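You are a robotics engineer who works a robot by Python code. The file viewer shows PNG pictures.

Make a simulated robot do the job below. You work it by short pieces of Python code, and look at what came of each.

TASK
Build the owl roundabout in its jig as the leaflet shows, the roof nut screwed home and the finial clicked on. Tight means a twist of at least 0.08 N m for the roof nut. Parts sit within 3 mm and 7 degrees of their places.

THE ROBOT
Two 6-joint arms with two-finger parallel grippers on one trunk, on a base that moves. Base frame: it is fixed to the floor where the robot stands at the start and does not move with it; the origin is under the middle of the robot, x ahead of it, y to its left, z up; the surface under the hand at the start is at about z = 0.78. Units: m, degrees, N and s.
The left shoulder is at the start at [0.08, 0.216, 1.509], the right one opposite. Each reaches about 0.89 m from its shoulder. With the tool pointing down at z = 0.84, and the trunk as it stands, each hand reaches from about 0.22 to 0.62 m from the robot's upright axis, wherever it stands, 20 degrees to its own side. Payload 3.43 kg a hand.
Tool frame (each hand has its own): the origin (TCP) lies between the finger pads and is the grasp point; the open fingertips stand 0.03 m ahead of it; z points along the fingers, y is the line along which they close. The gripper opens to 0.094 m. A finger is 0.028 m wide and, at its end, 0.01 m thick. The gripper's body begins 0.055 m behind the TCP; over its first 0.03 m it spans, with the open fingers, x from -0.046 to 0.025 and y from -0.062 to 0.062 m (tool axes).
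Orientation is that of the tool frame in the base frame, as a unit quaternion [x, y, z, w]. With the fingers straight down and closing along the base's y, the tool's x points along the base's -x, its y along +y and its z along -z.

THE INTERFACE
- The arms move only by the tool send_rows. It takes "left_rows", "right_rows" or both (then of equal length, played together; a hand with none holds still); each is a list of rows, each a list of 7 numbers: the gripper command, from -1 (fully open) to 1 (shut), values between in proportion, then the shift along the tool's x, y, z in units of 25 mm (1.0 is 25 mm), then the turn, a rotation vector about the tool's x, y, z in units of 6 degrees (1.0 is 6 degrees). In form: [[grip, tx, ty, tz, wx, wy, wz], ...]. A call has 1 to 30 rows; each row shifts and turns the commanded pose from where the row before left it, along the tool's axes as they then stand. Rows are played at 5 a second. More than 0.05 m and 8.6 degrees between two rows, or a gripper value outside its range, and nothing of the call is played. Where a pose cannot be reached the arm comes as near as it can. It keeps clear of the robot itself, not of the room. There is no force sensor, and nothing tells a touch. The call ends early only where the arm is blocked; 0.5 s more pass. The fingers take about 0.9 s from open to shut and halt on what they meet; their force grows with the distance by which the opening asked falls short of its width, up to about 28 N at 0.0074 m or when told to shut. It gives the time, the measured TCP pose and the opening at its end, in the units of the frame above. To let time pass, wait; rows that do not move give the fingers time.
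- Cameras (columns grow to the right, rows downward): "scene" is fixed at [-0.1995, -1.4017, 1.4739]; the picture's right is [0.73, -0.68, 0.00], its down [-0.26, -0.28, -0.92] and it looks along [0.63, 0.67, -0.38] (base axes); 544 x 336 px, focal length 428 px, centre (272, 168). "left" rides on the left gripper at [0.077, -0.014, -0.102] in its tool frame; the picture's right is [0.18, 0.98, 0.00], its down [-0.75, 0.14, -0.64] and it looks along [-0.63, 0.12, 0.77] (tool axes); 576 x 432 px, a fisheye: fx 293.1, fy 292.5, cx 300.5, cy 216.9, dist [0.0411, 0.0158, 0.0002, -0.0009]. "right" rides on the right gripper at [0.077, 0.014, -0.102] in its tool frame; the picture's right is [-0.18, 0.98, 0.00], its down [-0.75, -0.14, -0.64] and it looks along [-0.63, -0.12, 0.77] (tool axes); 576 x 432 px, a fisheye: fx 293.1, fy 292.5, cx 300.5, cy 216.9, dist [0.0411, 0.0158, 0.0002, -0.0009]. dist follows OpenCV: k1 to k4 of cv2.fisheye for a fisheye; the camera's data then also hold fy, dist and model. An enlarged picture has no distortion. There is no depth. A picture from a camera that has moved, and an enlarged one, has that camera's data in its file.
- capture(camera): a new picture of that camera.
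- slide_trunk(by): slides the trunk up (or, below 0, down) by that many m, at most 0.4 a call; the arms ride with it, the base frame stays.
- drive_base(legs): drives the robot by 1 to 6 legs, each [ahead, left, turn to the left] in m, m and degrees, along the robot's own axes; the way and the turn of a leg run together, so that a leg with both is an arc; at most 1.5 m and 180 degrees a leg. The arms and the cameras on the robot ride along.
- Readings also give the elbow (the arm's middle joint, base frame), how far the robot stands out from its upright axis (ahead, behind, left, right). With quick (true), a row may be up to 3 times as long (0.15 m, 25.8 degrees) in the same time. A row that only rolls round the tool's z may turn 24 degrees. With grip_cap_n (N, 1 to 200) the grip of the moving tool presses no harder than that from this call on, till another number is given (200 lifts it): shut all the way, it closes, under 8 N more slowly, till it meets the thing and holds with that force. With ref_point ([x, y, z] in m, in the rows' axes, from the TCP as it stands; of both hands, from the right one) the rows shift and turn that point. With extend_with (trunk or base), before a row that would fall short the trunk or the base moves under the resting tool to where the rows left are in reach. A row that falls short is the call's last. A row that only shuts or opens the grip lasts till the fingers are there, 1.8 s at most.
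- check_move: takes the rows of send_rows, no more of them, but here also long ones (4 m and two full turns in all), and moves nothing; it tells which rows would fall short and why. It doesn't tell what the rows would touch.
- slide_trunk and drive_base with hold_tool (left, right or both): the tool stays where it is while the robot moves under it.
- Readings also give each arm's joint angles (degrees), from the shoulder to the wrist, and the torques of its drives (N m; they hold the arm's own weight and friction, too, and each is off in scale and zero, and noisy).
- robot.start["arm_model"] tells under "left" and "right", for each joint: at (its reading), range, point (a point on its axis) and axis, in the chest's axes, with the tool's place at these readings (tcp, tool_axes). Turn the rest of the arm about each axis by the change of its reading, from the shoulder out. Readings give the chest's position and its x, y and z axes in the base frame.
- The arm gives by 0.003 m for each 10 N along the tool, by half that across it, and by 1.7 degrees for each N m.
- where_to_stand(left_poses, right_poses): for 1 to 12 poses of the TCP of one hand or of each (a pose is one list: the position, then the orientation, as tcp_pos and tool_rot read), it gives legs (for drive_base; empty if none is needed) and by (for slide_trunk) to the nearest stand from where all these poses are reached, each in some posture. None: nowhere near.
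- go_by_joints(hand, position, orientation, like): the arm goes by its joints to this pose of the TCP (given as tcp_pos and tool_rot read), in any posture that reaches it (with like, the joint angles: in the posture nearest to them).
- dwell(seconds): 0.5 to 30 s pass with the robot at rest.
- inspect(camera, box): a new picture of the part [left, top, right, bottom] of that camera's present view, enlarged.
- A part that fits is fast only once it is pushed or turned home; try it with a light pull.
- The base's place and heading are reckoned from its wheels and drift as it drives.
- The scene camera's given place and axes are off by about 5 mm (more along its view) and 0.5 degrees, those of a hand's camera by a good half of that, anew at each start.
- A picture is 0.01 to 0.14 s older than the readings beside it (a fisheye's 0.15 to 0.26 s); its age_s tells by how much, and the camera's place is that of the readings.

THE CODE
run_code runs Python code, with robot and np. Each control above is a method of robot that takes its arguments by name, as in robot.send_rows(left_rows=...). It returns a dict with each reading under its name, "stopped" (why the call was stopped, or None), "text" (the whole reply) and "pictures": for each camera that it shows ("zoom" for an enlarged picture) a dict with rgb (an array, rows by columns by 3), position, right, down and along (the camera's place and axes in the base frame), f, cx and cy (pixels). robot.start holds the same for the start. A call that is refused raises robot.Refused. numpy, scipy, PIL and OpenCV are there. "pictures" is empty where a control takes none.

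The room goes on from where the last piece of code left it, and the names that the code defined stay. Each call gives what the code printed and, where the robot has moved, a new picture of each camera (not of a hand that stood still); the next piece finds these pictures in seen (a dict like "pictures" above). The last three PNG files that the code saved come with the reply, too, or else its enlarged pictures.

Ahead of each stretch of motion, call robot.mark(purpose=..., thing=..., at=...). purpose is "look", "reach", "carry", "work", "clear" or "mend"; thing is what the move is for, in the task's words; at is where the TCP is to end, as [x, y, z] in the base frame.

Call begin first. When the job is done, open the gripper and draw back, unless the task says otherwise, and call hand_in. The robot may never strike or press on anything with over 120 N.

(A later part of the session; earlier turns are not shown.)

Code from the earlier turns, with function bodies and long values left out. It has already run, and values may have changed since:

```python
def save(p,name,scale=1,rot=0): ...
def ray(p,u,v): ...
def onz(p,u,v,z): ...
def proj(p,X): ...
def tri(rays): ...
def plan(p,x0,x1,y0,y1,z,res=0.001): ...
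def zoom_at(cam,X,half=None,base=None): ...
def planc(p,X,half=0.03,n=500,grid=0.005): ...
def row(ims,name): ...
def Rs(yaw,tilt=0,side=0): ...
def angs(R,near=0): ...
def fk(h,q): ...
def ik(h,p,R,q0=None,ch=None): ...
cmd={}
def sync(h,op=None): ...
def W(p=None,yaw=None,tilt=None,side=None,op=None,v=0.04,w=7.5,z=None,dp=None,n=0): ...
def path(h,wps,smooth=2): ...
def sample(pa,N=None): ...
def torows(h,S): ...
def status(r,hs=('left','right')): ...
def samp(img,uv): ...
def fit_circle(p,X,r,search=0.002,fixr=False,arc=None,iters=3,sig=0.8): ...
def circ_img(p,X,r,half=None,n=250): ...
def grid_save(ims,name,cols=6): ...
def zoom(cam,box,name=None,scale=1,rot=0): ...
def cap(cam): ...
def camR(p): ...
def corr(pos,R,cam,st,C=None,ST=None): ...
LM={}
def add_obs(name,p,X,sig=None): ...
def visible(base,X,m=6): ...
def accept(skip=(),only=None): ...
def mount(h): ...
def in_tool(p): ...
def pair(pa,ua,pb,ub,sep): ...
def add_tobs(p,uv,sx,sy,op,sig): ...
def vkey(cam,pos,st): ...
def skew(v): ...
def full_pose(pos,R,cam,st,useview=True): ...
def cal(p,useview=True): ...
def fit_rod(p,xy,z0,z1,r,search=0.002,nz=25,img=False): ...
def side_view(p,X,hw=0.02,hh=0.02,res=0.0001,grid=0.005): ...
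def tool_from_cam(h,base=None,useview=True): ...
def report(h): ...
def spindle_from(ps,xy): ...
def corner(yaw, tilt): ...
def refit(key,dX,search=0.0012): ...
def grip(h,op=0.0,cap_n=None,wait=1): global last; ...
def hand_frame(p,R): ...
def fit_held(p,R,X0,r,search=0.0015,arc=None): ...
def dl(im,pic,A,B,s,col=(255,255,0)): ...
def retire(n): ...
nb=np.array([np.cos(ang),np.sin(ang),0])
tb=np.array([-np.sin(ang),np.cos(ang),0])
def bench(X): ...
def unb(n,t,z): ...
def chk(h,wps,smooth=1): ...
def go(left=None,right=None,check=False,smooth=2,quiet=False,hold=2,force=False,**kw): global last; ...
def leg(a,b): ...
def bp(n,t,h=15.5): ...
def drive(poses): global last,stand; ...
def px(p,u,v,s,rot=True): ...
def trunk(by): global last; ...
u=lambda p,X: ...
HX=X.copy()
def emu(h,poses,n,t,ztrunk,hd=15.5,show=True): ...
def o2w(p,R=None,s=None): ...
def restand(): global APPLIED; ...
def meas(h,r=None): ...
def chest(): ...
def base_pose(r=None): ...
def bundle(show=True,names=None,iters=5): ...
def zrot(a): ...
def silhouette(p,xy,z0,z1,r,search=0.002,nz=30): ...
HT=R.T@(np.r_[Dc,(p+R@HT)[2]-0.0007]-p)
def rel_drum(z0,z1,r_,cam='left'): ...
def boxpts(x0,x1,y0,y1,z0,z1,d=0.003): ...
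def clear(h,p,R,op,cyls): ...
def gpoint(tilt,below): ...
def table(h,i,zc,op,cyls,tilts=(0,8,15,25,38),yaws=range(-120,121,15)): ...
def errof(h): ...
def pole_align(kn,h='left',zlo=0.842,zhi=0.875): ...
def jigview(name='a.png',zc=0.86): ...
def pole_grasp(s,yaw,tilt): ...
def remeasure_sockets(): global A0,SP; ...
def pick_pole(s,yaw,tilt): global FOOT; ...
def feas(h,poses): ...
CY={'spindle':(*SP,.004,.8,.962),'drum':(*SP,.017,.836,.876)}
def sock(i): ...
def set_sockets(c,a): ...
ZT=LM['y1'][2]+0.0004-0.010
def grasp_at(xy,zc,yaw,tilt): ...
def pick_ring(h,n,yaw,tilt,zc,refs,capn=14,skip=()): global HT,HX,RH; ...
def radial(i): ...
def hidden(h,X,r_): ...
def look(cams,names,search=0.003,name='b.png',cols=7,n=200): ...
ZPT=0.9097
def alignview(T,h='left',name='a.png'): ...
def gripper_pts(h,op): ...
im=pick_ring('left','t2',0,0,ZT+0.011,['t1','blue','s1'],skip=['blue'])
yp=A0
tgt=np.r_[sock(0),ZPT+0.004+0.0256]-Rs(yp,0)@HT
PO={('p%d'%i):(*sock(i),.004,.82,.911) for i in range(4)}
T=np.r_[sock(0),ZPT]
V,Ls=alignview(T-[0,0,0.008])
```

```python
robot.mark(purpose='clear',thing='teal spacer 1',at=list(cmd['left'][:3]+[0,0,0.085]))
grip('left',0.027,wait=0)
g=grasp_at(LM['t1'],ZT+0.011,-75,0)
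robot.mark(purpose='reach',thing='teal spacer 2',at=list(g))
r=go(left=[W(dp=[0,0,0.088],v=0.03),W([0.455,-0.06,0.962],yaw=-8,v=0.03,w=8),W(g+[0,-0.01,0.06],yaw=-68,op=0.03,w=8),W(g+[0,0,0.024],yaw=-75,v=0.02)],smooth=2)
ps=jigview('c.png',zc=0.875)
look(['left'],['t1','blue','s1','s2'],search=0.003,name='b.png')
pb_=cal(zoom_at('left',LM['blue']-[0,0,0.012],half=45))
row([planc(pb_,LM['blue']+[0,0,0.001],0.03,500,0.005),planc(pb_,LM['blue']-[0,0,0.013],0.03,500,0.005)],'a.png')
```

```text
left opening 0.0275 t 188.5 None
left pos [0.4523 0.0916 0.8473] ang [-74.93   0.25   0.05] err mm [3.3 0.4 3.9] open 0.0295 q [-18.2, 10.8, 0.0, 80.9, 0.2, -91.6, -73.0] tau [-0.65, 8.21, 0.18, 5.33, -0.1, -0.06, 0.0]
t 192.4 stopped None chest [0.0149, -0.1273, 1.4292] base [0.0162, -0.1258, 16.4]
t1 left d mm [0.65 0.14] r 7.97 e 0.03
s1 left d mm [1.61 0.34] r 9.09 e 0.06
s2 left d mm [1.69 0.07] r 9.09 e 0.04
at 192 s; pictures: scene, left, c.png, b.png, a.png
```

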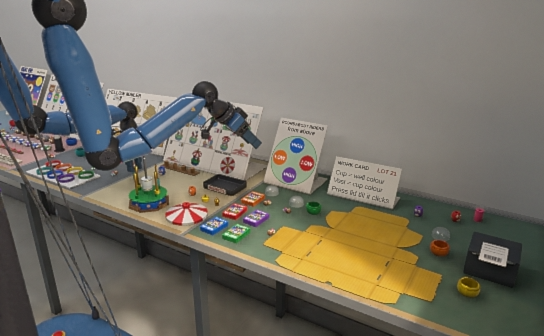

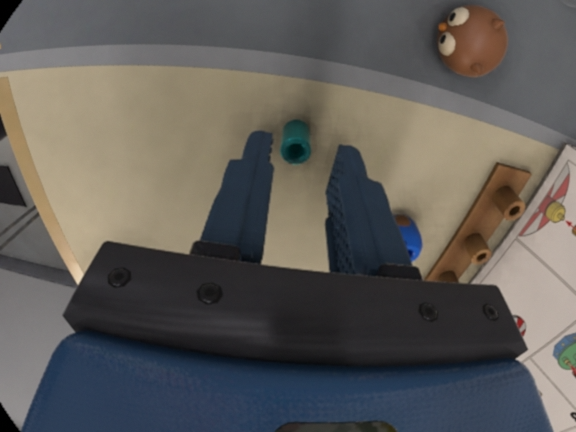

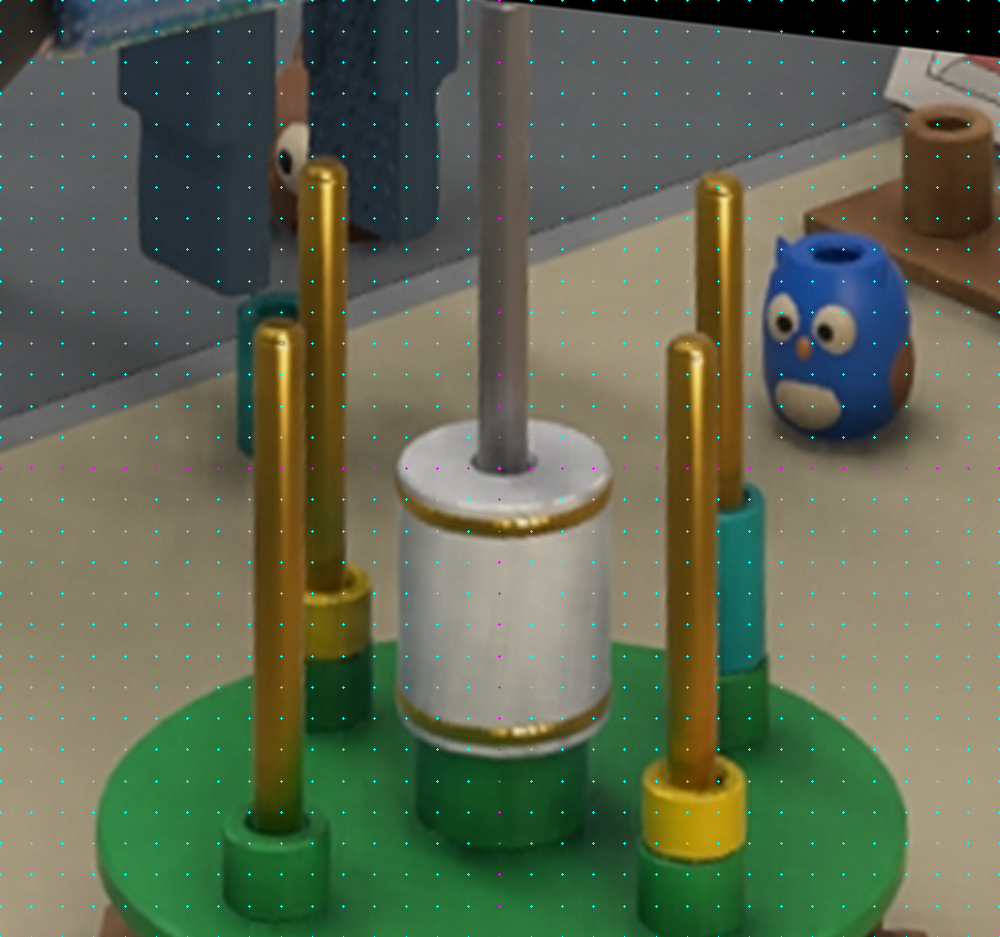

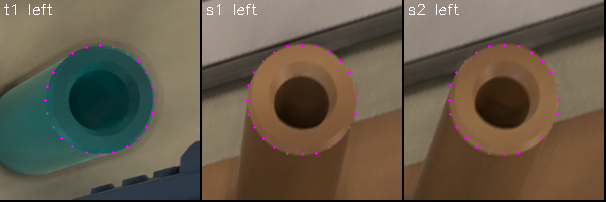

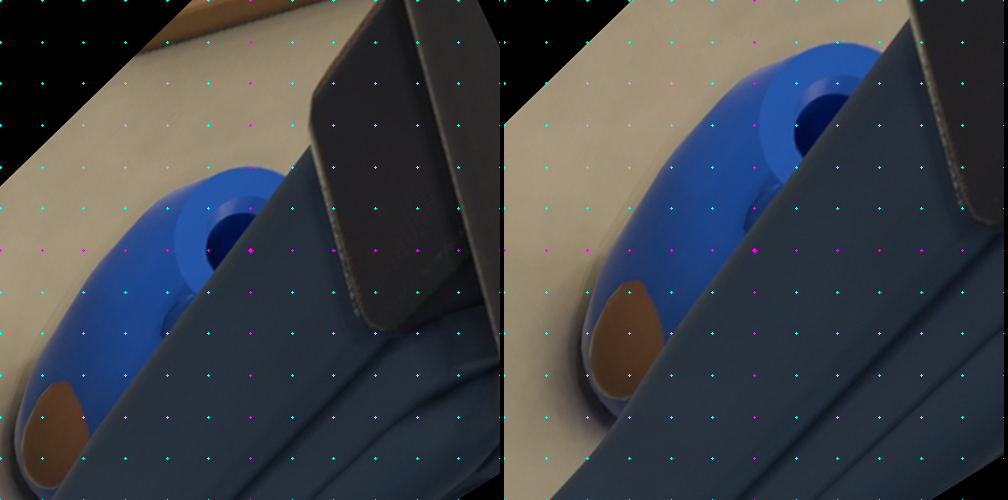

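```python
save(cap('scene'),'a.png',2); save(cap('left'),'b.png',1.5); jigview('c.png')
```

```text
at 192 s; pictures: a.png, b.png, c.png
```

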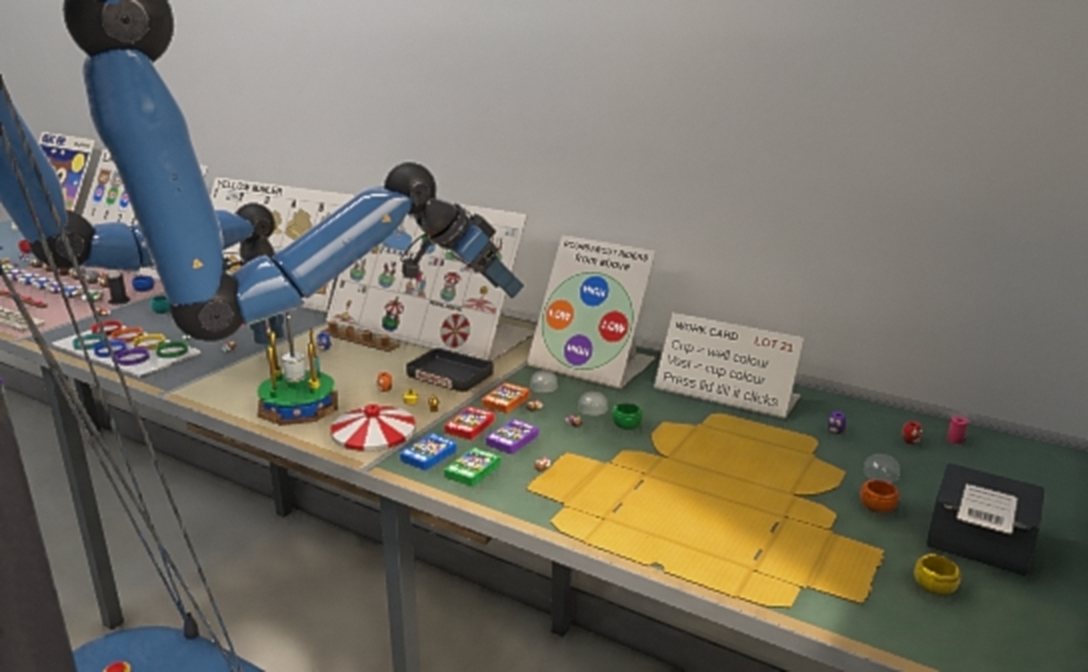

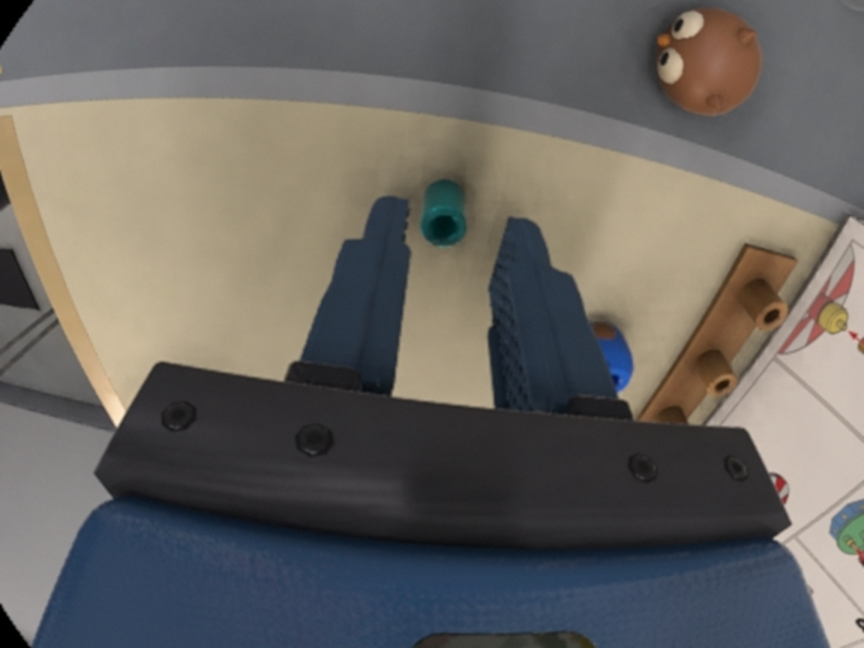

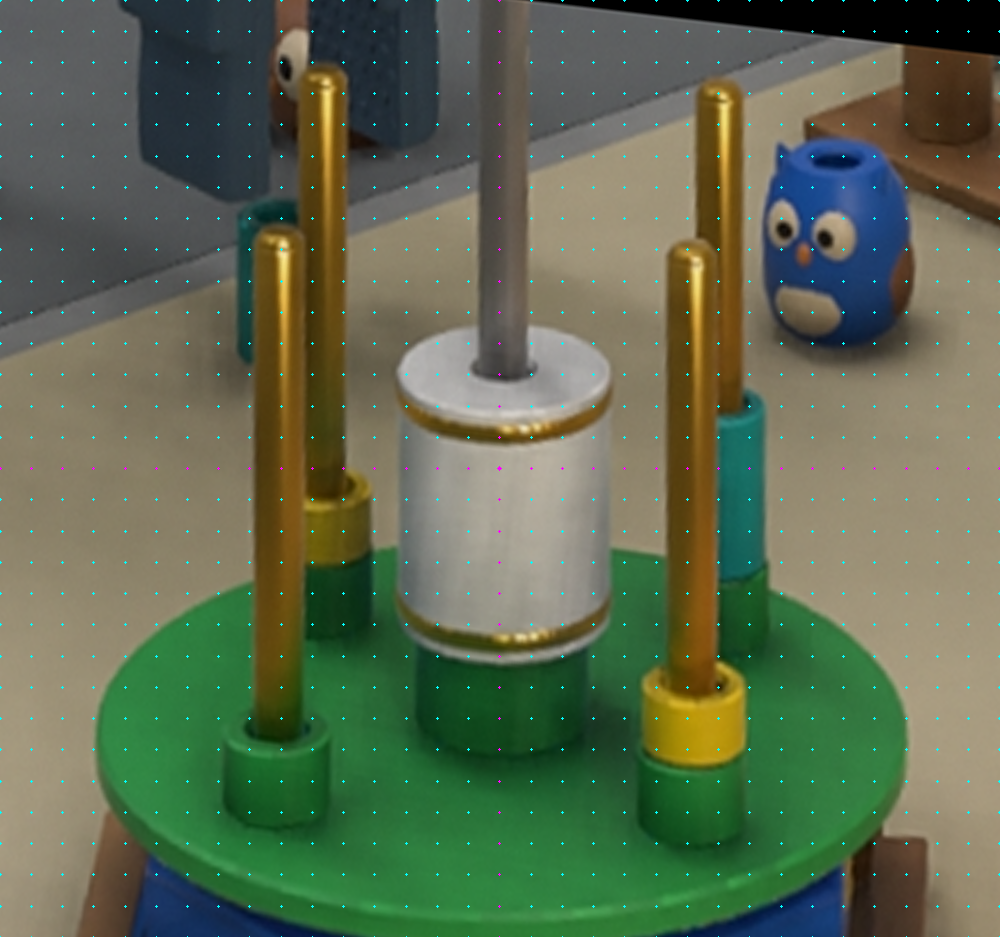

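```python
robot.mark(purpose='reach',thing='teal spacer',at=[0.449,0.091,0.819])
im=pick_ring('left','t1',-75,0,ZT+0.011,['s1','s2','blue'])
save(im,'a.png'); print(HT,HX,cmd['left']); report('left')
```

```text
err [2.4786 1.0729 3.2244]
left opening 0.0144 t 195.3 None
s1 left d mm [ 0.22 -0.29] r 9.06 e 0.07
held [0.0007 0.0001 0.0141] r 7.87 e 0.06 corner z 0.791307046754774
[0.0007 0.0001 0.0141] [-0.0001  0.0007 -0.0141] [  0.4476   0.0906   0.8173 -74.9988   0.       0.       0.    ]
left cam-derived tcp [0.449  0.0899 0.8199] [-74.94   0.19   0.03] minus cmd [ 1.4 -0.7  2.5] | with view [ 1.4 -0.5  2.4] [-74.93   0.18   0.03]
at 195 s; pictures: scene, left, b.png, a.png
```

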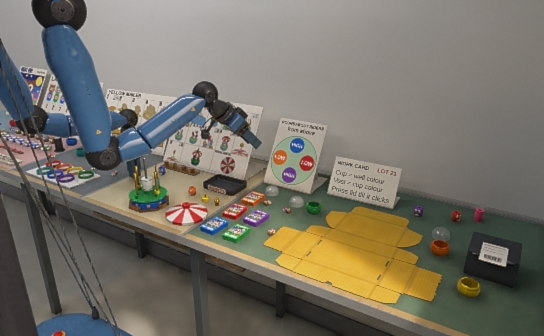

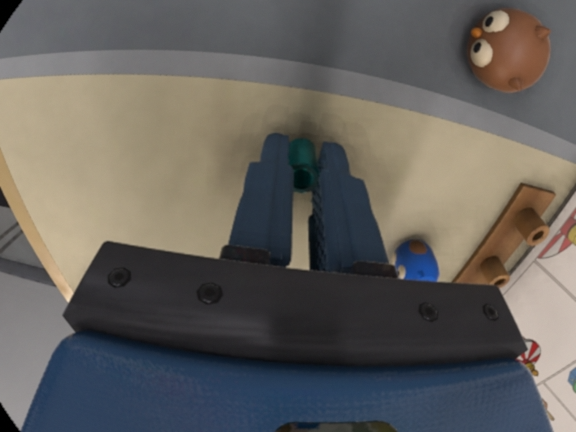

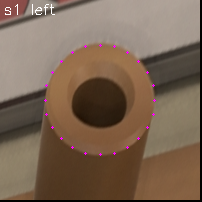

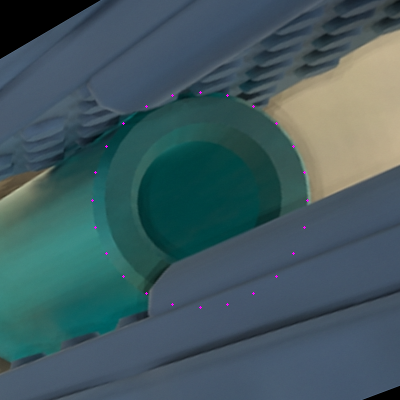

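```python
yp=A0-180
tgt=np.r_[sock(2),ZPT+0.004+0.0256]-Rs(yp,0)@HT
print(tgt)
def pathclear(h,wps,cyls,op=None,held=None,smooth=2):
    S=sample(path(h,wps,smooth));best=(9,None,None)
    prev=cmd[h]
    for e in S:
        for f_ in (0.5,1):
            m=prev+(e-prev)*f_
            R=Rs(*m[3:6])
            d,k=clear(h,m[:3],R,op if op is not None else m[6],cyls)
            if held is not None:
                c=m[:3]+R@held[0]   # top centre, radius, height
                for n,(x,y,r_,z0,z1) in cyls.items():
                    dr=np.hypot(c[0]-x,c[1]-y)-r_-held[1];dz=max(c[2]-held[2]-z1,z0-c[2])
                    dd=max(dr,dz) if (dr<0 and dz<0) else np.hypot(max(dr,0),max(dz,0))
                    if dd<d: d,k=dd,'held-'+n
            if d<best[0]: best=(d,k,m.round(3))
        prev=e
    return len(S),best
wps=[W(dp=[0,0,0.03],v=0.02),W([0.41,0.05,0.92],yaw=-95),W([0.335,-0.07,0.965],yaw=-150),W(tgt+[0,0,0.008],yaw=yp,v=0.03),W(tgt,v=0.008)]
print(pathclear('left',wps,{**CY,**PO},op=0.016,held=(HT,0.008,0.0256)))
go(left=wps,check=True)
```

```text
[ 0.3445 -0.1482  0.9534]
(17, (np.float64(0.0026999999999999247), 'held-p2', array([   0.345,   -0.148,    0.953, -164.511,    0.   ,    0.   ,
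          0.   ])))
left 0 [  0.448   0.091   0.827 -74.999   0.      0.      0.   ] [-18.4  10.8   0.   77.1   0.  -87.9 -72.8] 0.0 [0.132 0.103 1.08 ]
left 4 [  0.409   0.048   0.919 -95.658   0.      0.      0.   ] [ -24.9    5.3    0.   100.6    0.  -105.9  -87. ] 0.0 [0.098 0.096 1.072]
left 8 [   0.37    -0.013    0.944 -124.021    0.       0.       0.   ] [ -35.5    2.6    0.   108.5    0.  -111.1 -104.7] 0.0 [0.078 0.089 1.069]
left 12 [   0.336   -0.08     0.964 -151.714    0.       0.       0.   ] [ -47.3    3.1    0.   111.7    0.  -114.9 -120.6] 0.0 [0.076 0.077 1.07 ]
left 16 [   0.345   -0.148    0.953 -164.511    0.       0.       0.   ] [ -55.     9.6    0.   101.6    0.  -111.2 -125.7] 0.0 [0.103 0.046 1.078]
17 every row is in reach
at 195 s; pictures: scene
```

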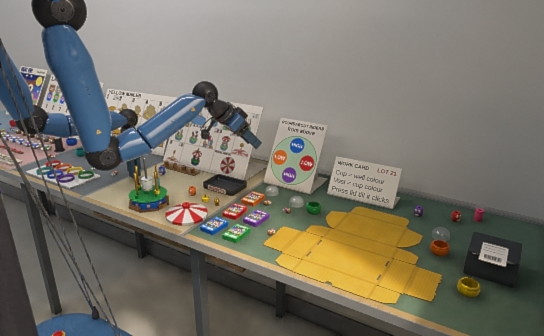

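```python
robot.mark(purpose='carry',thing='teal spacer onto the near pole',at=[float(x) for x in tgt-[0,0,0.082]])
go(left=wps)
V,Ls=alignview(np.r_[sock(2),ZPT]);print(Ls);report('left')
```

```text
left pos [ 0.3459 -0.1494  0.9548] ang [-164.41   -0.36   -0.07] err mm [ 1.3 -1.2  1.4] open 0.0144 q [-55.4, 9.8, 0.0, 101.9, -0.3, -111.5, -125.4] tau [-0.1, 7.94, 0.22, 4.8, -0.04, 0.02, -0.04]
t 199.3 stopped None chest [0.015, -0.1276, 1.4292] base [0.0162, -0.1257, 16.4]
[[ 0.4329 -0.9014]
 [-0.9172  0.3985]]
left cam-derived tcp [ 0.3459 -0.1491  0.9553] [-164.47   -0.43   -0.05] minus cmd [ 1.4 -0.9  1.9] | with view [ 1.4 -0.9  1.9] [-164.47   -0.43   -0.05]
at 199 s; pictures: scene, left, a.png
```

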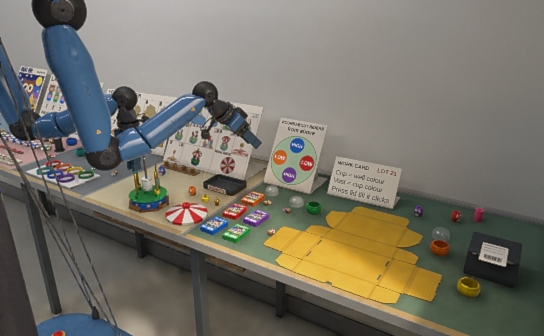

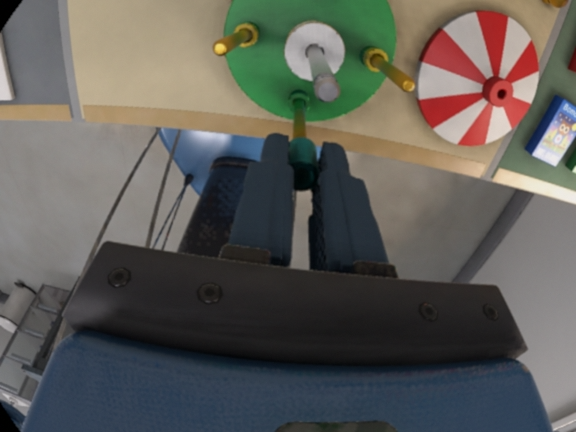

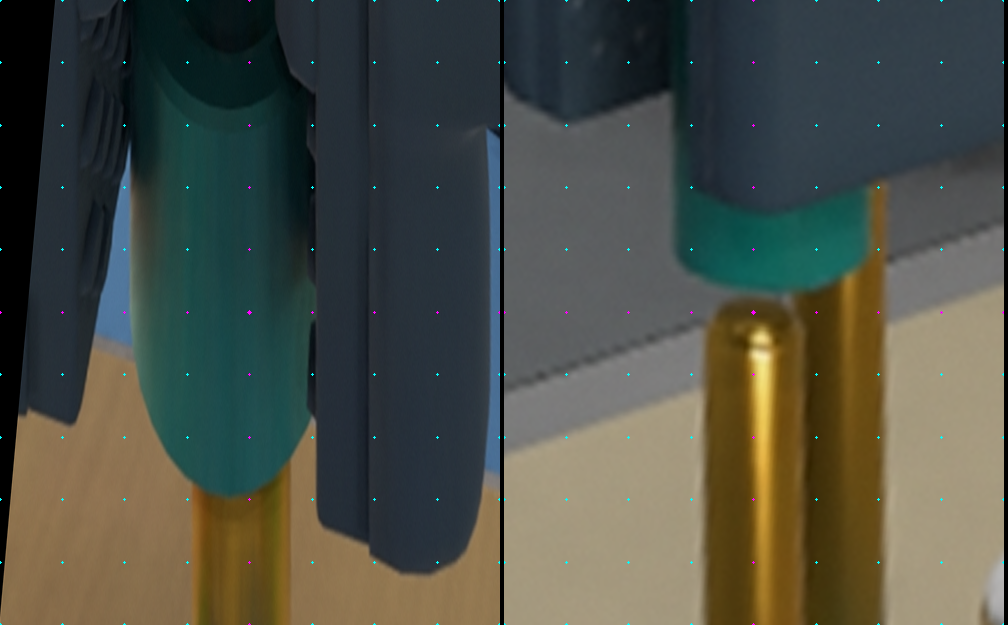

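```python
d=np.linalg.solve(Ls,[0.0009,-0.0015]);print(d)
go(left=[W(dp=np.r_[-0.65*d,-0.002],n=1),W(dp=[0,0,-0.008],v=0.004),W(dp=[0,0,-0.016],v=0.008)])
V,Ls=alignview(np.r_[sock(2),ZPT-0.015]);report('left');jigview('b.png')
```

```text
[ 0.0015 -0.0003]
left pos [ 0.344  -0.15    0.9292] ang [-164.41   -0.36   -0.07] err mm [ 0.4 -2.   1.8] open 0.0144 q [-55.6, 8.7, 0.0, 98.5, -0.3, -107.0, -125.2] tau [-0.2, 8.21, 0.07, 5.04, -0.01, 0.02, -0.06]
t 201.1 stopped None chest [0.0148, -0.1274, 1.4292] base [0.0162, -0.1258, 16.4]
left cam-derived tcp [ 0.3442 -0.1493  0.9291] [-164.47   -0.4    -0.01] minus cmd [ 0.7 -1.3  1.7] | with view [ 0.7 -1.3  1.7] [-164.47   -0.4    -0.01]
at 201 s; pictures: scene, left, a.png, b.png
```

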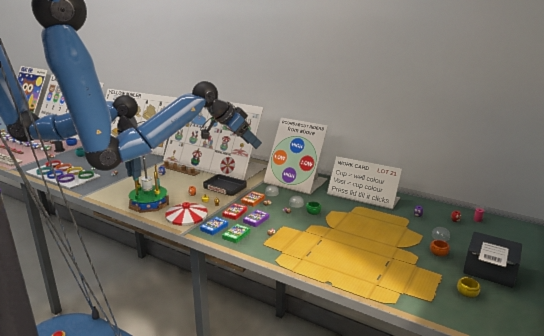

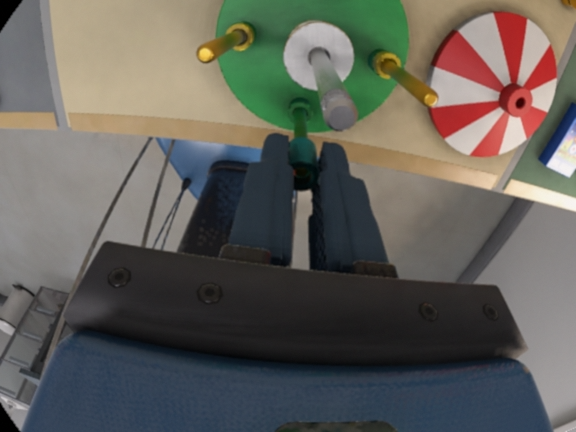

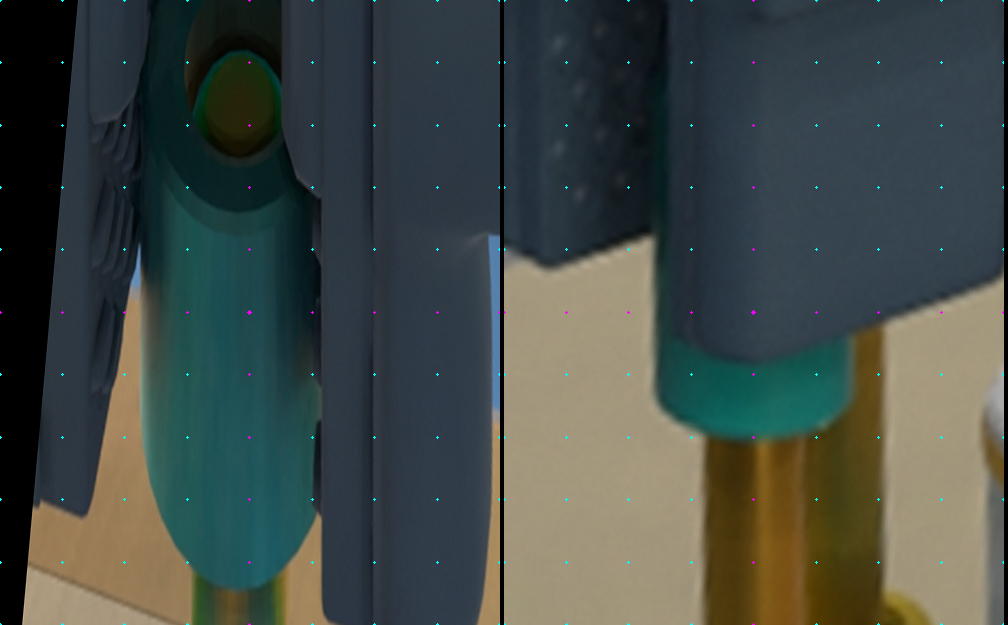

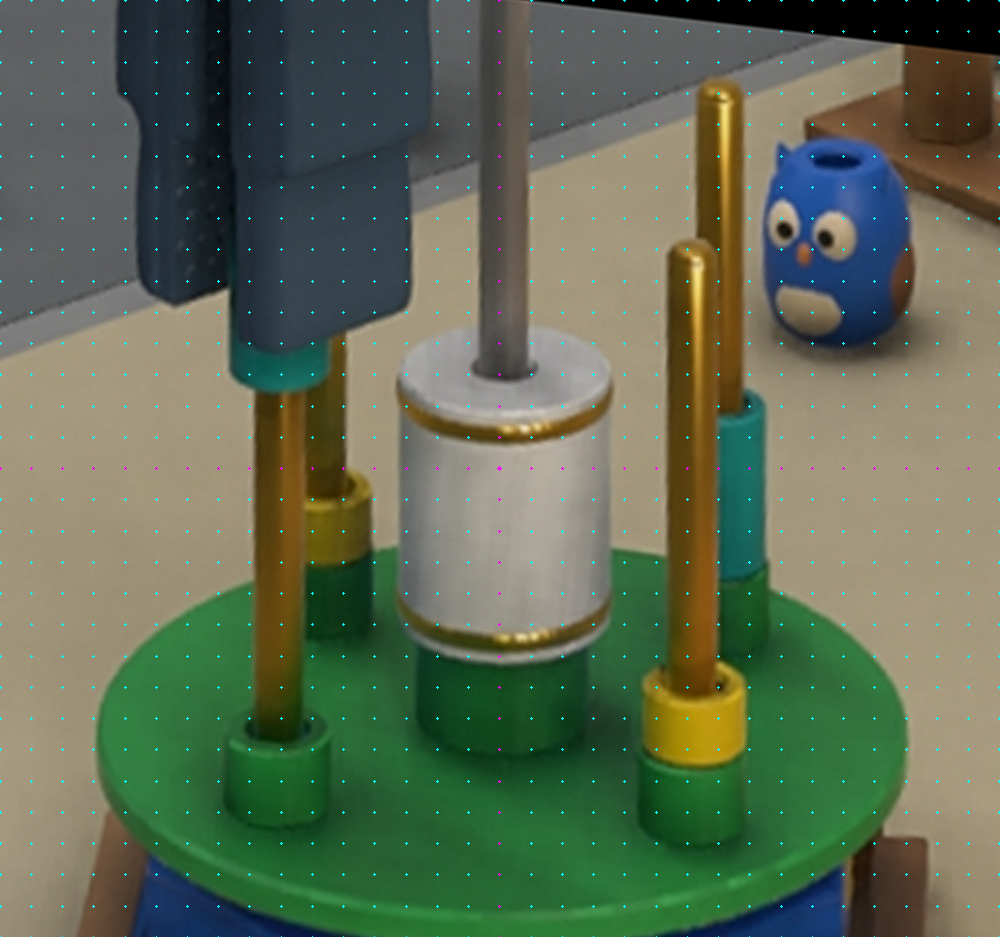

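```python
roofpics=[cal(zoom_at('left',np.array([0.44,-0.30,0.80]),half=80)),cal(zoom_at('scene',np.array([0.44,-0.30,0.80]),half=30))]
row([planc(roofpics[0],[0.44,-0.30,0.80],0.08,500,0.01),planc(roofpics[1],[0.44,-0.30,0.80],0.08,500,0.01)],'c.png')
print(clear('left',cmd['left'][:3]-[0,0,0.0575],Rs(yp,0),0.027,{k:v for k,v in {**CY,**PO}.items() if k!='p2'}))
go(left=[W(dp=[0,0,-0.048],v=0.016),W(dp=[0,0,-0.009],v=0.005)])
report('left');jigview('b.png')
```

```text
(np.float64(0.015559014581337492), 'spindle')
left pos [ 0.3446 -0.1497  0.8715] ang [-164.41   -0.36   -0.07] err mm [ 1.  -1.7  1.1] open 0.0144 q [-55.5, 7.8, 0.0, 89.2, -0.4, -96.7, -125.2] tau [-0.44, 6.85, 0.06, 4.77, 0.09, -0.25, -0.05]
t 202.8 stopped None chest [0.0148, -0.1274, 1.4292] base [0.0162, -0.1258, 16.4]
left cam-derived tcp [ 0.3446 -0.1488  0.8723] [-164.41   -0.51    0.01] minus cmd [ 1.1 -0.8  2. ] | with view [ 1.1 -0.8  2. ] [-164.41   -0.51    0.01]
at 203 s; pictures: scene, left, c.png, b.png
```

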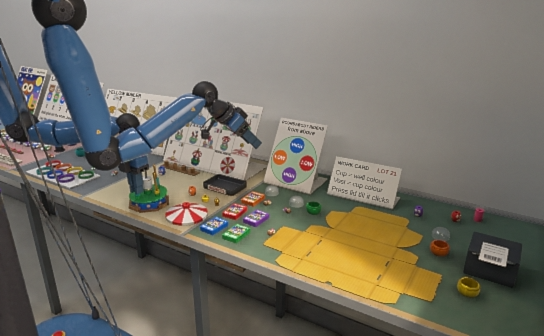

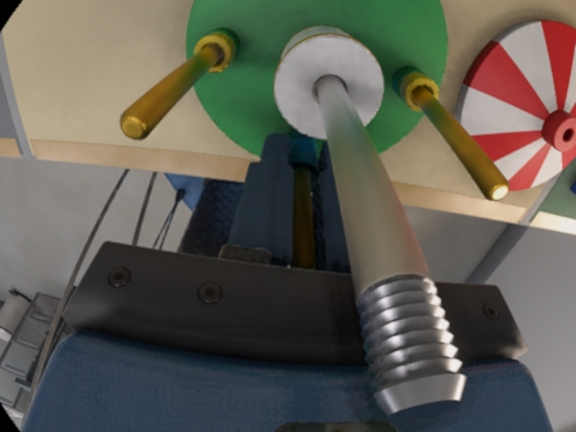

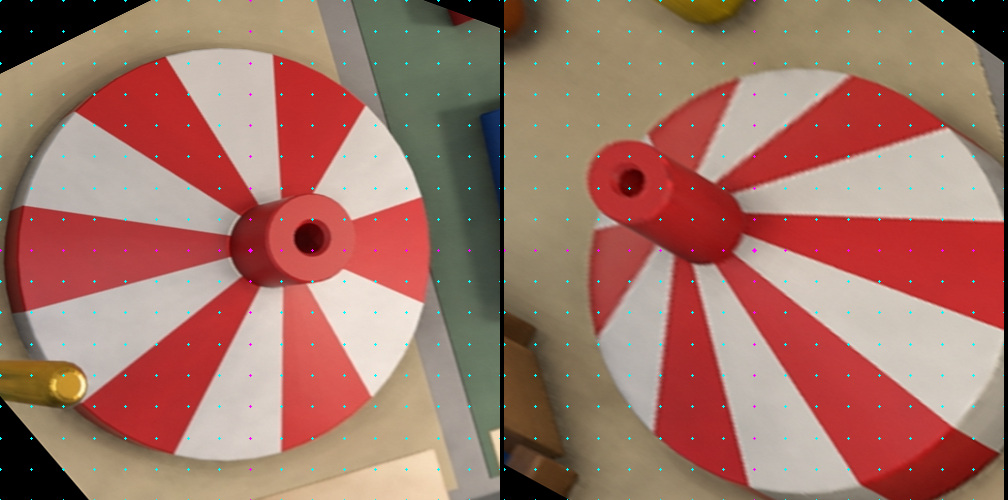

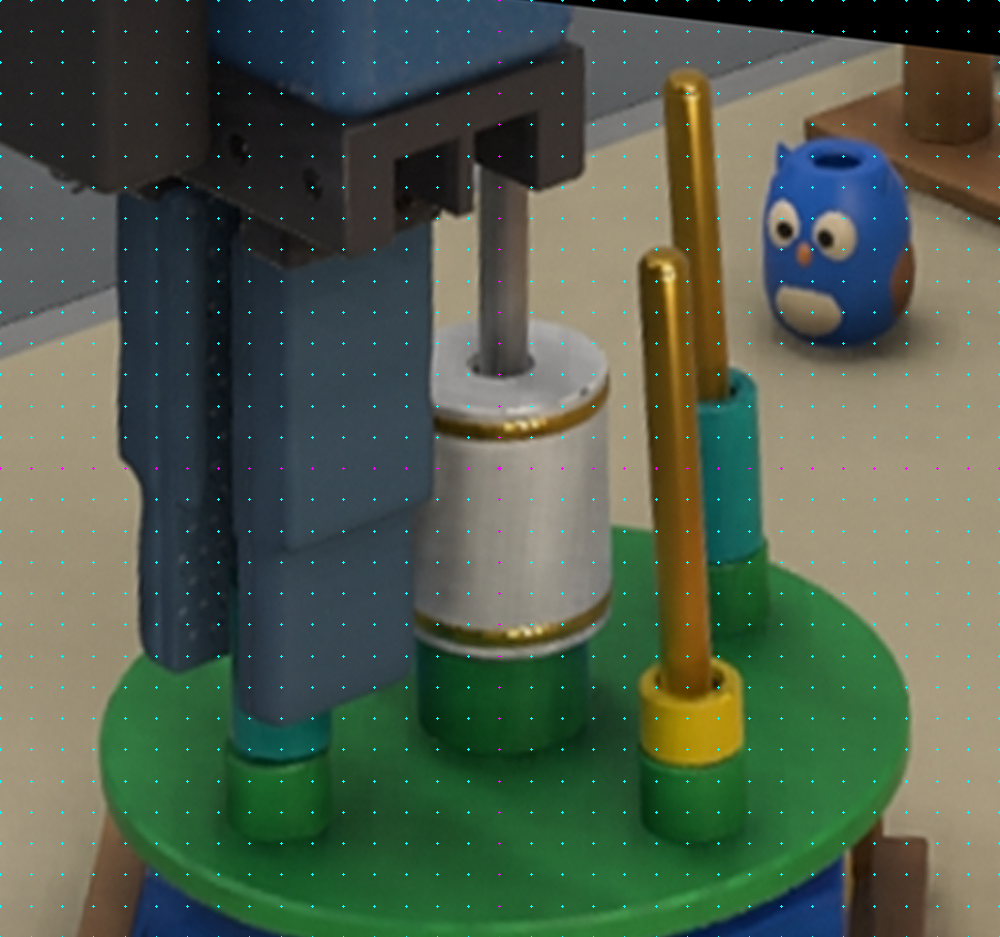

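```python
zoom('left',[330,250,500,420],'c.png')
sc=cal(cap('scene'))
B=onz(sc,490/2,357/2,ZT);print('leaflet bottom right',bench(B))
o,d=ray(sc,526/2,213/2);s=(bench(B)[1]-o@tb)/(d@tb);print('top right',bench(o+s*d))
yb=-143
gb=grasp_at(LM['blue'],ZT+0.007,yb,0);print(gb)
Q=gripper_pts('left',0.045)@Rs(yb,0).T+gb;Bq=np.c_[Q@nb,Q@tb,Q[:,2]];k=Bq[:,0].argmax();print('farthest',Bq[k])
wps=[W(op=0.027,n=2),W(dp=[0,0,0.085],v=0.03),W([0.345,-0.06,0.968],yaw=-158),W([0.44,0.02,0.945],yaw=-148,op=0.046),W(gb+[0,0,0.05],yaw=yb),W(gb+[0,0,0.034],v=0.012)]
print(pathclear('left',wps,{k:v for k,v in {**CY,**PO}.items() if k!='p2'}))
go(left=wps,check=True)
```

```text
leaflet bottom right [ 0.6917 -0.3953  0.7799]
top right [ 0.8244 -0.3953  1.043 ]
[0.5485 0.0575 0.8153]
farthest [ 0.6459 -0.0553  0.9503]
(17, (np.float64(0.01399861980925457), 'drum', array([   0.344,   -0.148,    0.87 , -164.511,    0.   ,    0.   ,
          0.003])))
left 0 [   0.344   -0.148    0.87  -164.511    0.       0.       0.006] [ -55.1    7.8    0.    88.9    0.   -96.7 -125.6] 0.0 [0.095 0.053 1.075]
left 4 [   0.344   -0.148    0.937 -164.511    0.       0.       0.027] [ -55.1    8.9    0.    99.5    0.  -108.4 -125.6] 0.0 [0.1   0.048 1.077]
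left 8 [   0.373   -0.036    0.961 -155.04     0.       0.       0.033] [ -38.7    5.     0.   108.9    0.  -113.9 -132.6] 0.0 [0.091 0.08  1.072]
left 12 [   0.488    0.036    0.91  -145.8      0.       0.       0.046] [ -24.9   17.8    0.    82.3    0.  -100.1 -137.1] 0.0 [0.172 0.084 1.096]
left 16 [   0.549    0.057    0.849 -143.       0.       0.       0.046] [ -21.6   30.     0.    52.1    0.   -82.2 -137.6] 0.0 [0.24  0.086 1.134]
17 every row is in reach
at 203 s; pictures: scene, c.png
```

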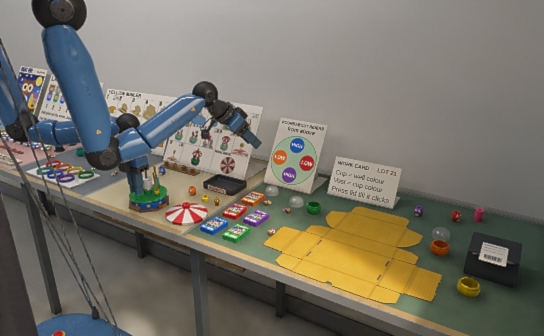

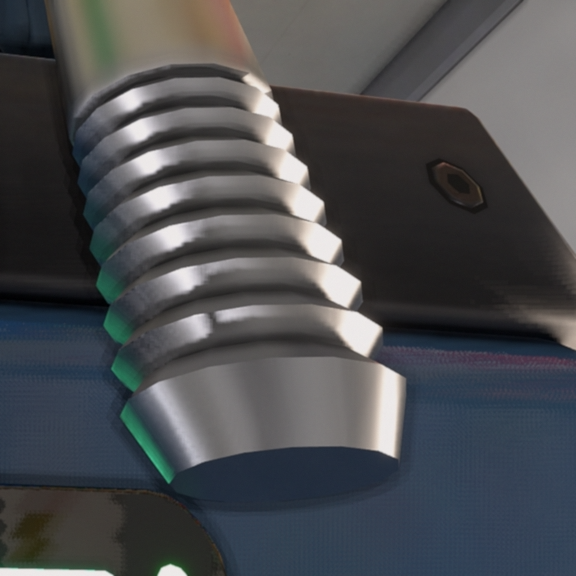

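```python
robot.mark(purpose='clear',thing='teal spacer',at=[0.344,-0.148,0.955])
go(left=wps[:2],hold=0,quiet=True)
robot.mark(purpose='reach',thing='blue owl',at=[float(x) for x in gb])
go(left=wps[2:])
look(['left'],['blue','s1','s2','s3','s4','orange','nut'],search=0.003)
print(errof('left'))
pb=cal(zoom_at('left',LM['blue']-[0,0,0.012],half=45));pbs=cal(zoom_at('scene',LM['blue']-[0,0,0.015],half=12))
row([pb['rgb'],pbs['rgb']],'a.png');jigview('c.png')
```

```text
left pos [0.5505 0.0555 0.8505] ang [-142.7    -0.11    0.04] err mm [ 2.  -2.   1.2] open 0.0464 q [-21.9, 30.0, 0.0, 52.7, 0.0, -82.5, -137.1] tau [0.0, 12.14, 0.04, 4.9, 0.01, 0.09, -0.09]
t 208.0 stopped None chest [0.0153, -0.1274, 1.4292] base [0.0162, -0.1258, 16.4]
blue left d mm [0.94 0.16] r 4.47 e 0.01
s2 left d mm [0.81 0.16] r 8.95 e 0.05
s3 left d mm [0.97 0.22] r 8.98 e 0.02
s4 left d mm [1.02 0.24] r 8.95 e 0.04
[ 0.0035 -0.0014  0.0021]
at 208 s; pictures: scene, left, b.png, a.png, c.png
```

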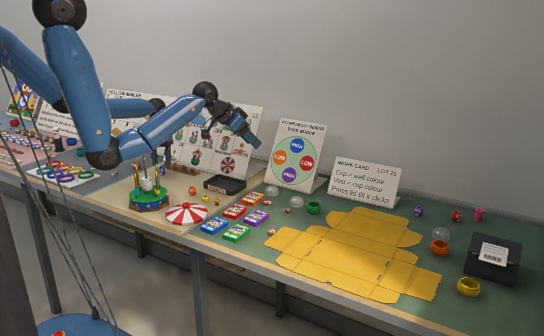

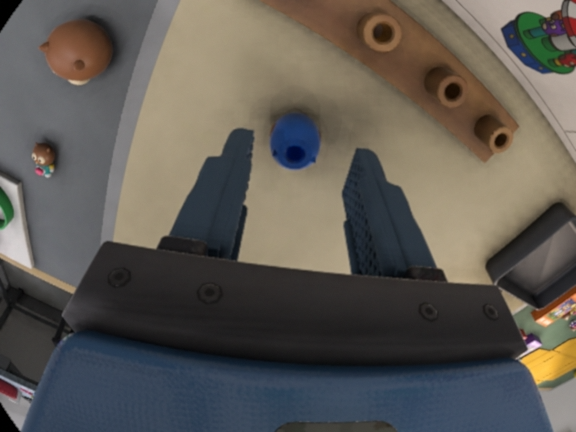

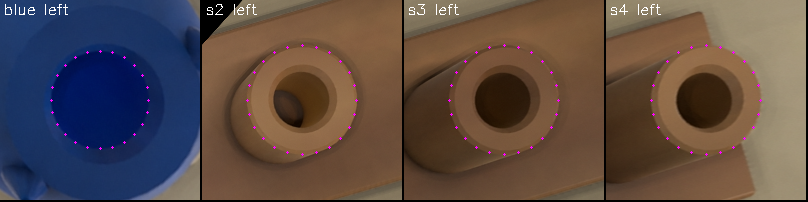

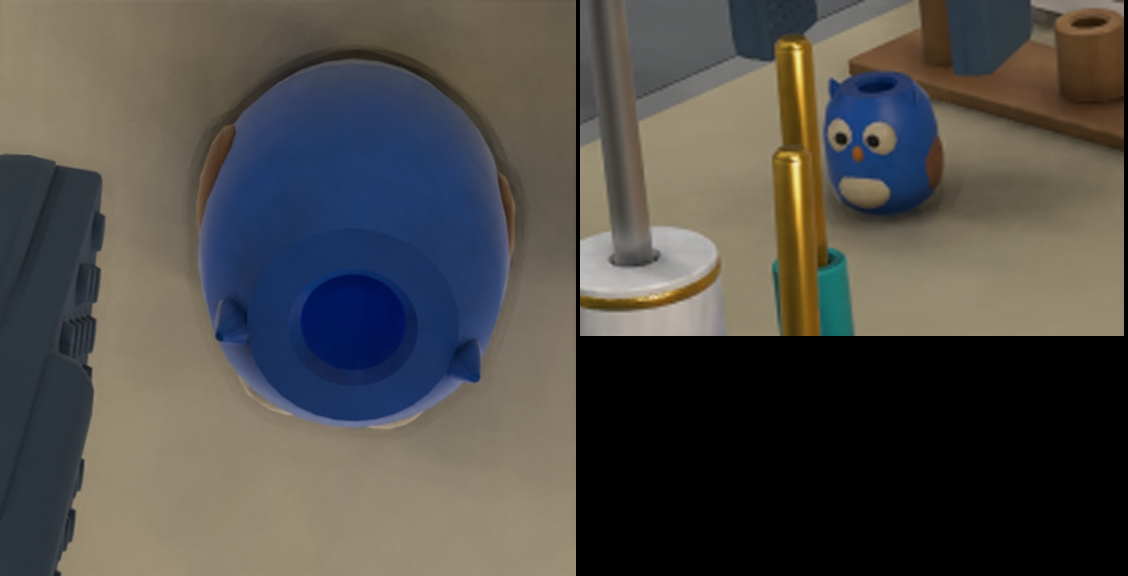

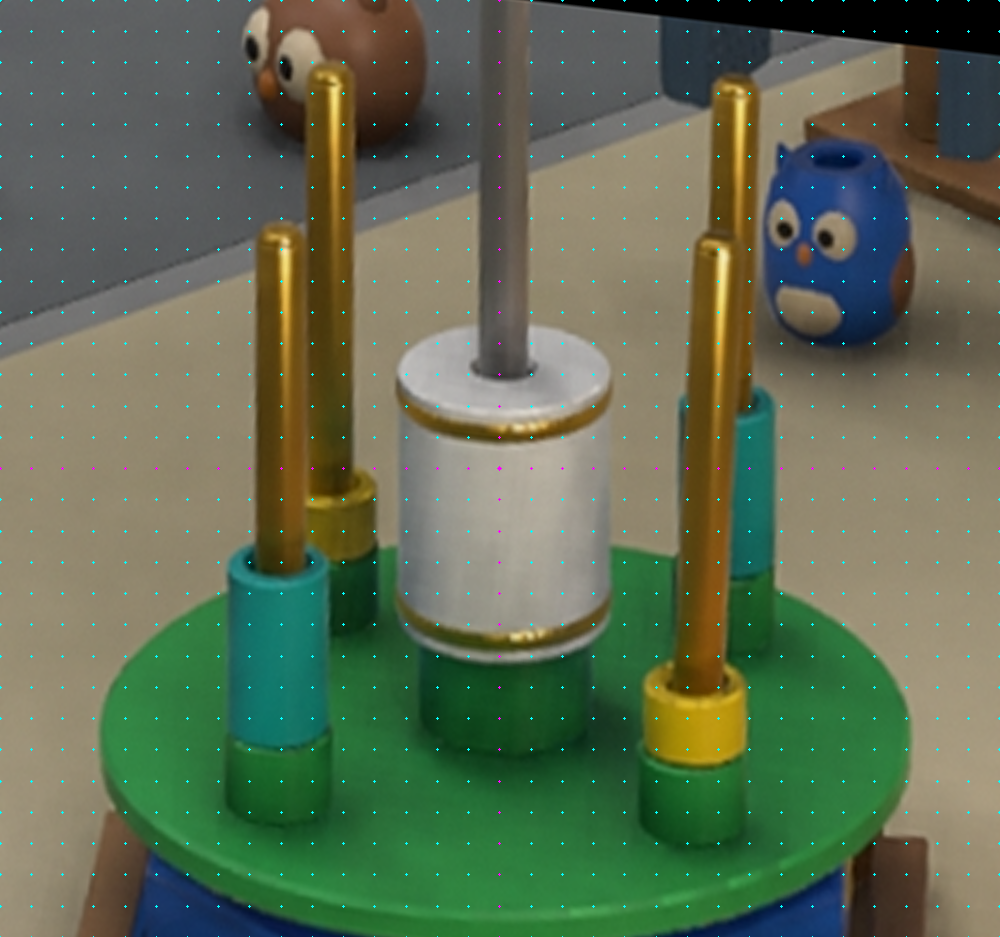

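```python
accept();bundle(show=False)
pb=cal(pb)
for z in (0.811,0.813):
    a=onz(pb,216,336,z);b=onz(pb,479,381,z);v=b-a
    m=(a+b)/2-LM['blue']
    print(z,'ear dist',np.linalg.norm(v),'normal',np.degrees(np.arctan2(v[1],v[0]))-90,'mid',m)
a=onz(pb,230,300,0.806);b=onz(pb,470,340,0.806);v=b-a;print(np.degrees(np.arctan2(v[1],v[0]))-90)
a=onz(pb,232,126,0.79);b=onz(pb,500,176,0.79);v=b-a;print('wings',np.degrees(np.arctan2(v[1],v[0]))-90,np.linalg.norm(v))
print(LM['blue'],errof('left'))
save(side_view(cal(pbs),LM['blue']-[0,0,0.015],0.02,0.022,0.00008),'a.png')
```

```text
0.811 ear dist 0.023071608917869926 normal -143.33451350428896 mid [-0.0027 -0.0023 -0.0003]
0.813 ear dist 0.022729666060977705 normal -143.33451350428913 mid [-0.0019 -0.0015  0.0017]
-142.88525409671692
wings -143.31641776226206 0.025069662639164145
[0.5487 0.0575 0.8113] [ 0.0028 -0.0015  0.0021]
at 208 s; pictures: a.png
```

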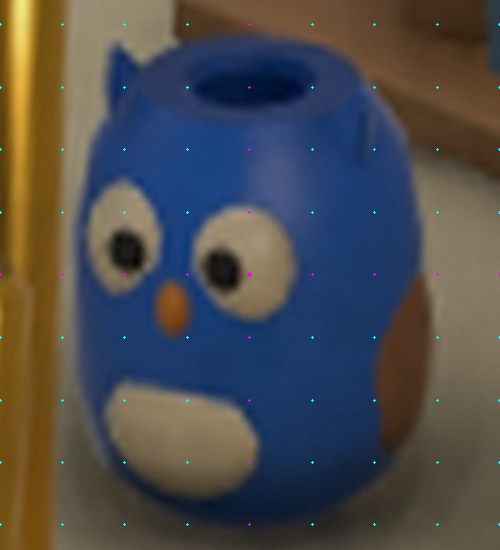

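```python
FACE={'blue':216.7}
im=pick_ring('left','blue',-143,0,ZT+0.007,['s2','s3','s4'],capn=14)
pb=cal(zoom_at('left',LM['blue']-[0,0,0.012],half=50));pbs=cal(zoom_at('scene',LM['blue']-[0,0,0.015],half=12))
row([im,pb['rgb']],'a.png'); print(HT,HX,cmd['left']); report('left')
```

```text
err [ 2.8368 -1.5132  2.1294]
left opening 0.0285 t 211.1 None
s2 left d mm [-0.26  0.75] r 8.93 e 0.09
s3 left d mm [-0.    0.42] r 9.06 e 0.03
s4 left d mm [0.1  0.11] r 9.06 e 0.04
held [0.0002 0.0002 0.0046] r 4.5 e 0.01 corner z 0.7877722481707466
[0.0002 0.0002 0.0046] [ 0.0003  0.     -0.0046] [   0.547     0.0583    0.8138 -143.0024    0.        0.        0.    ]
left cam-derived tcp [0.5474 0.0579 0.8164] [-142.79   -0.12    0.13] minus cmd [ 0.5 -0.5  2.6] | with view [ 0.7 -1.2  2.1] [-142.8    -0.12    0.12]
at 211 s; pictures: scene, left, b.png, a.png
```

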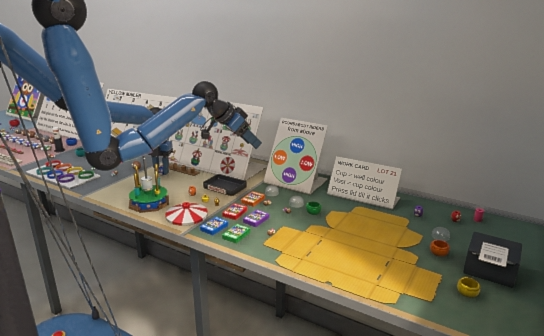

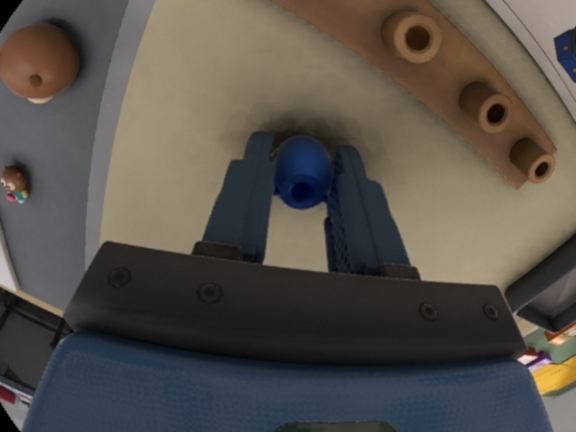

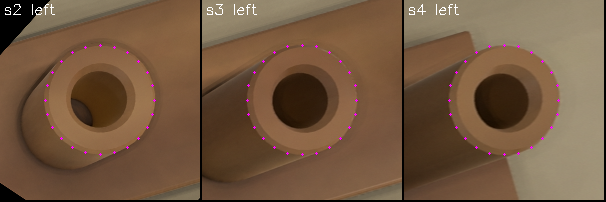

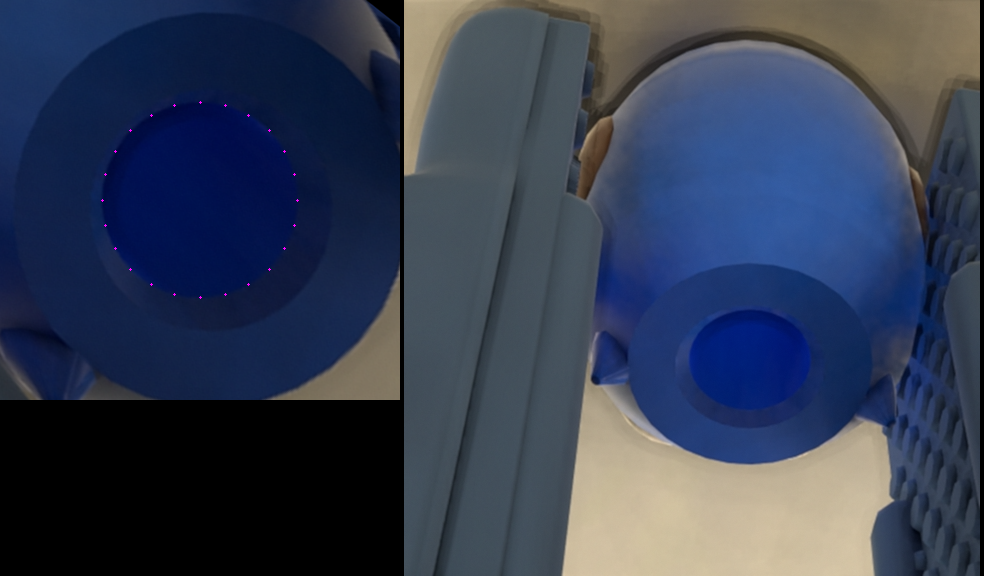

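```python
def ears(pic,a,b,z):
    A=onz(pic,*a,z);B=onz(pic,*b,z);v=B-A
    return np.degrees(np.arctan2(v[1],v[0]))-90,np.linalg.norm(v)
fa,dd=ears(pb,(191,383),(485,424),0.813);print(fa,dd)
OH=LM['blue'][2]-ZT;print(OH)
yp=cmd['left'][3]+(A0-fa)
PT=np.r_[sock(0)+0.0023*np.array([0.895,-0.446]),ZPT]
tgt=PT+[0,0,0.004+OH]-Rs(yp,0)@HT;print(yp,tgt)
wps=[W(dp=[0,0,0.03],v=0.02),W([0.52,0.0,0.91],yaw=-100,w=8),W([0.485,-0.09,0.96],yaw=-25,w=8),W(tgt+[0,0,0.008],yaw=yp,v=0.03,w=8),W(tgt,v=0.008)]
print(pathclear('left',wps,{**CY,**PO},op=0.03,held=(HT,0.015,OH)))
robot.mark(purpose='carry',thing='blue owl onto the far pole',at=[float(x) for x in tgt-[0,0,0.056]])
go(left=wps)
V,Ls=alignview(PT);print(Ls);report('left')
```

```text
-142.4318097111908 0.02218947685714376
0.031434464193174416
14.918726644145664 [ 0.4362 -0.1246  0.9497]
(24, (np.float64(0.0026999999999999247), 'held-p0', array([ 0.436, -0.125,  0.95 , 14.919,  0.   ,  0.   ,  0.   ])))
left pos [ 0.4369 -0.1265  0.9508] ang [15.13 -0.24 -0.08] err mm [ 0.6 -1.9  1.1] open 0.0285 q [-45.9, 19.6, 0.0, 87.2, 0.2, -107.0, 44.8] tau [0.14, 10.49, 0.17, 5.42, 0.06, -0.1, -0.11]
t 216.4 stopped None chest [0.0149, -0.1274, 1.4292] base [0.0162, -0.1258, 16.4]
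[[-0.4671  0.8842]
 [-0.8954  0.4452]]
left cam-derived tcp [ 0.4362 -0.1265  0.9503] [15.12 -0.28  0.04] minus cmd [-0.1 -1.9  0.6] | with view [-0.1 -1.9  0.6] [15.12 -0.28  0.04]
at 216 s; pictures: scene, left, a.png
```

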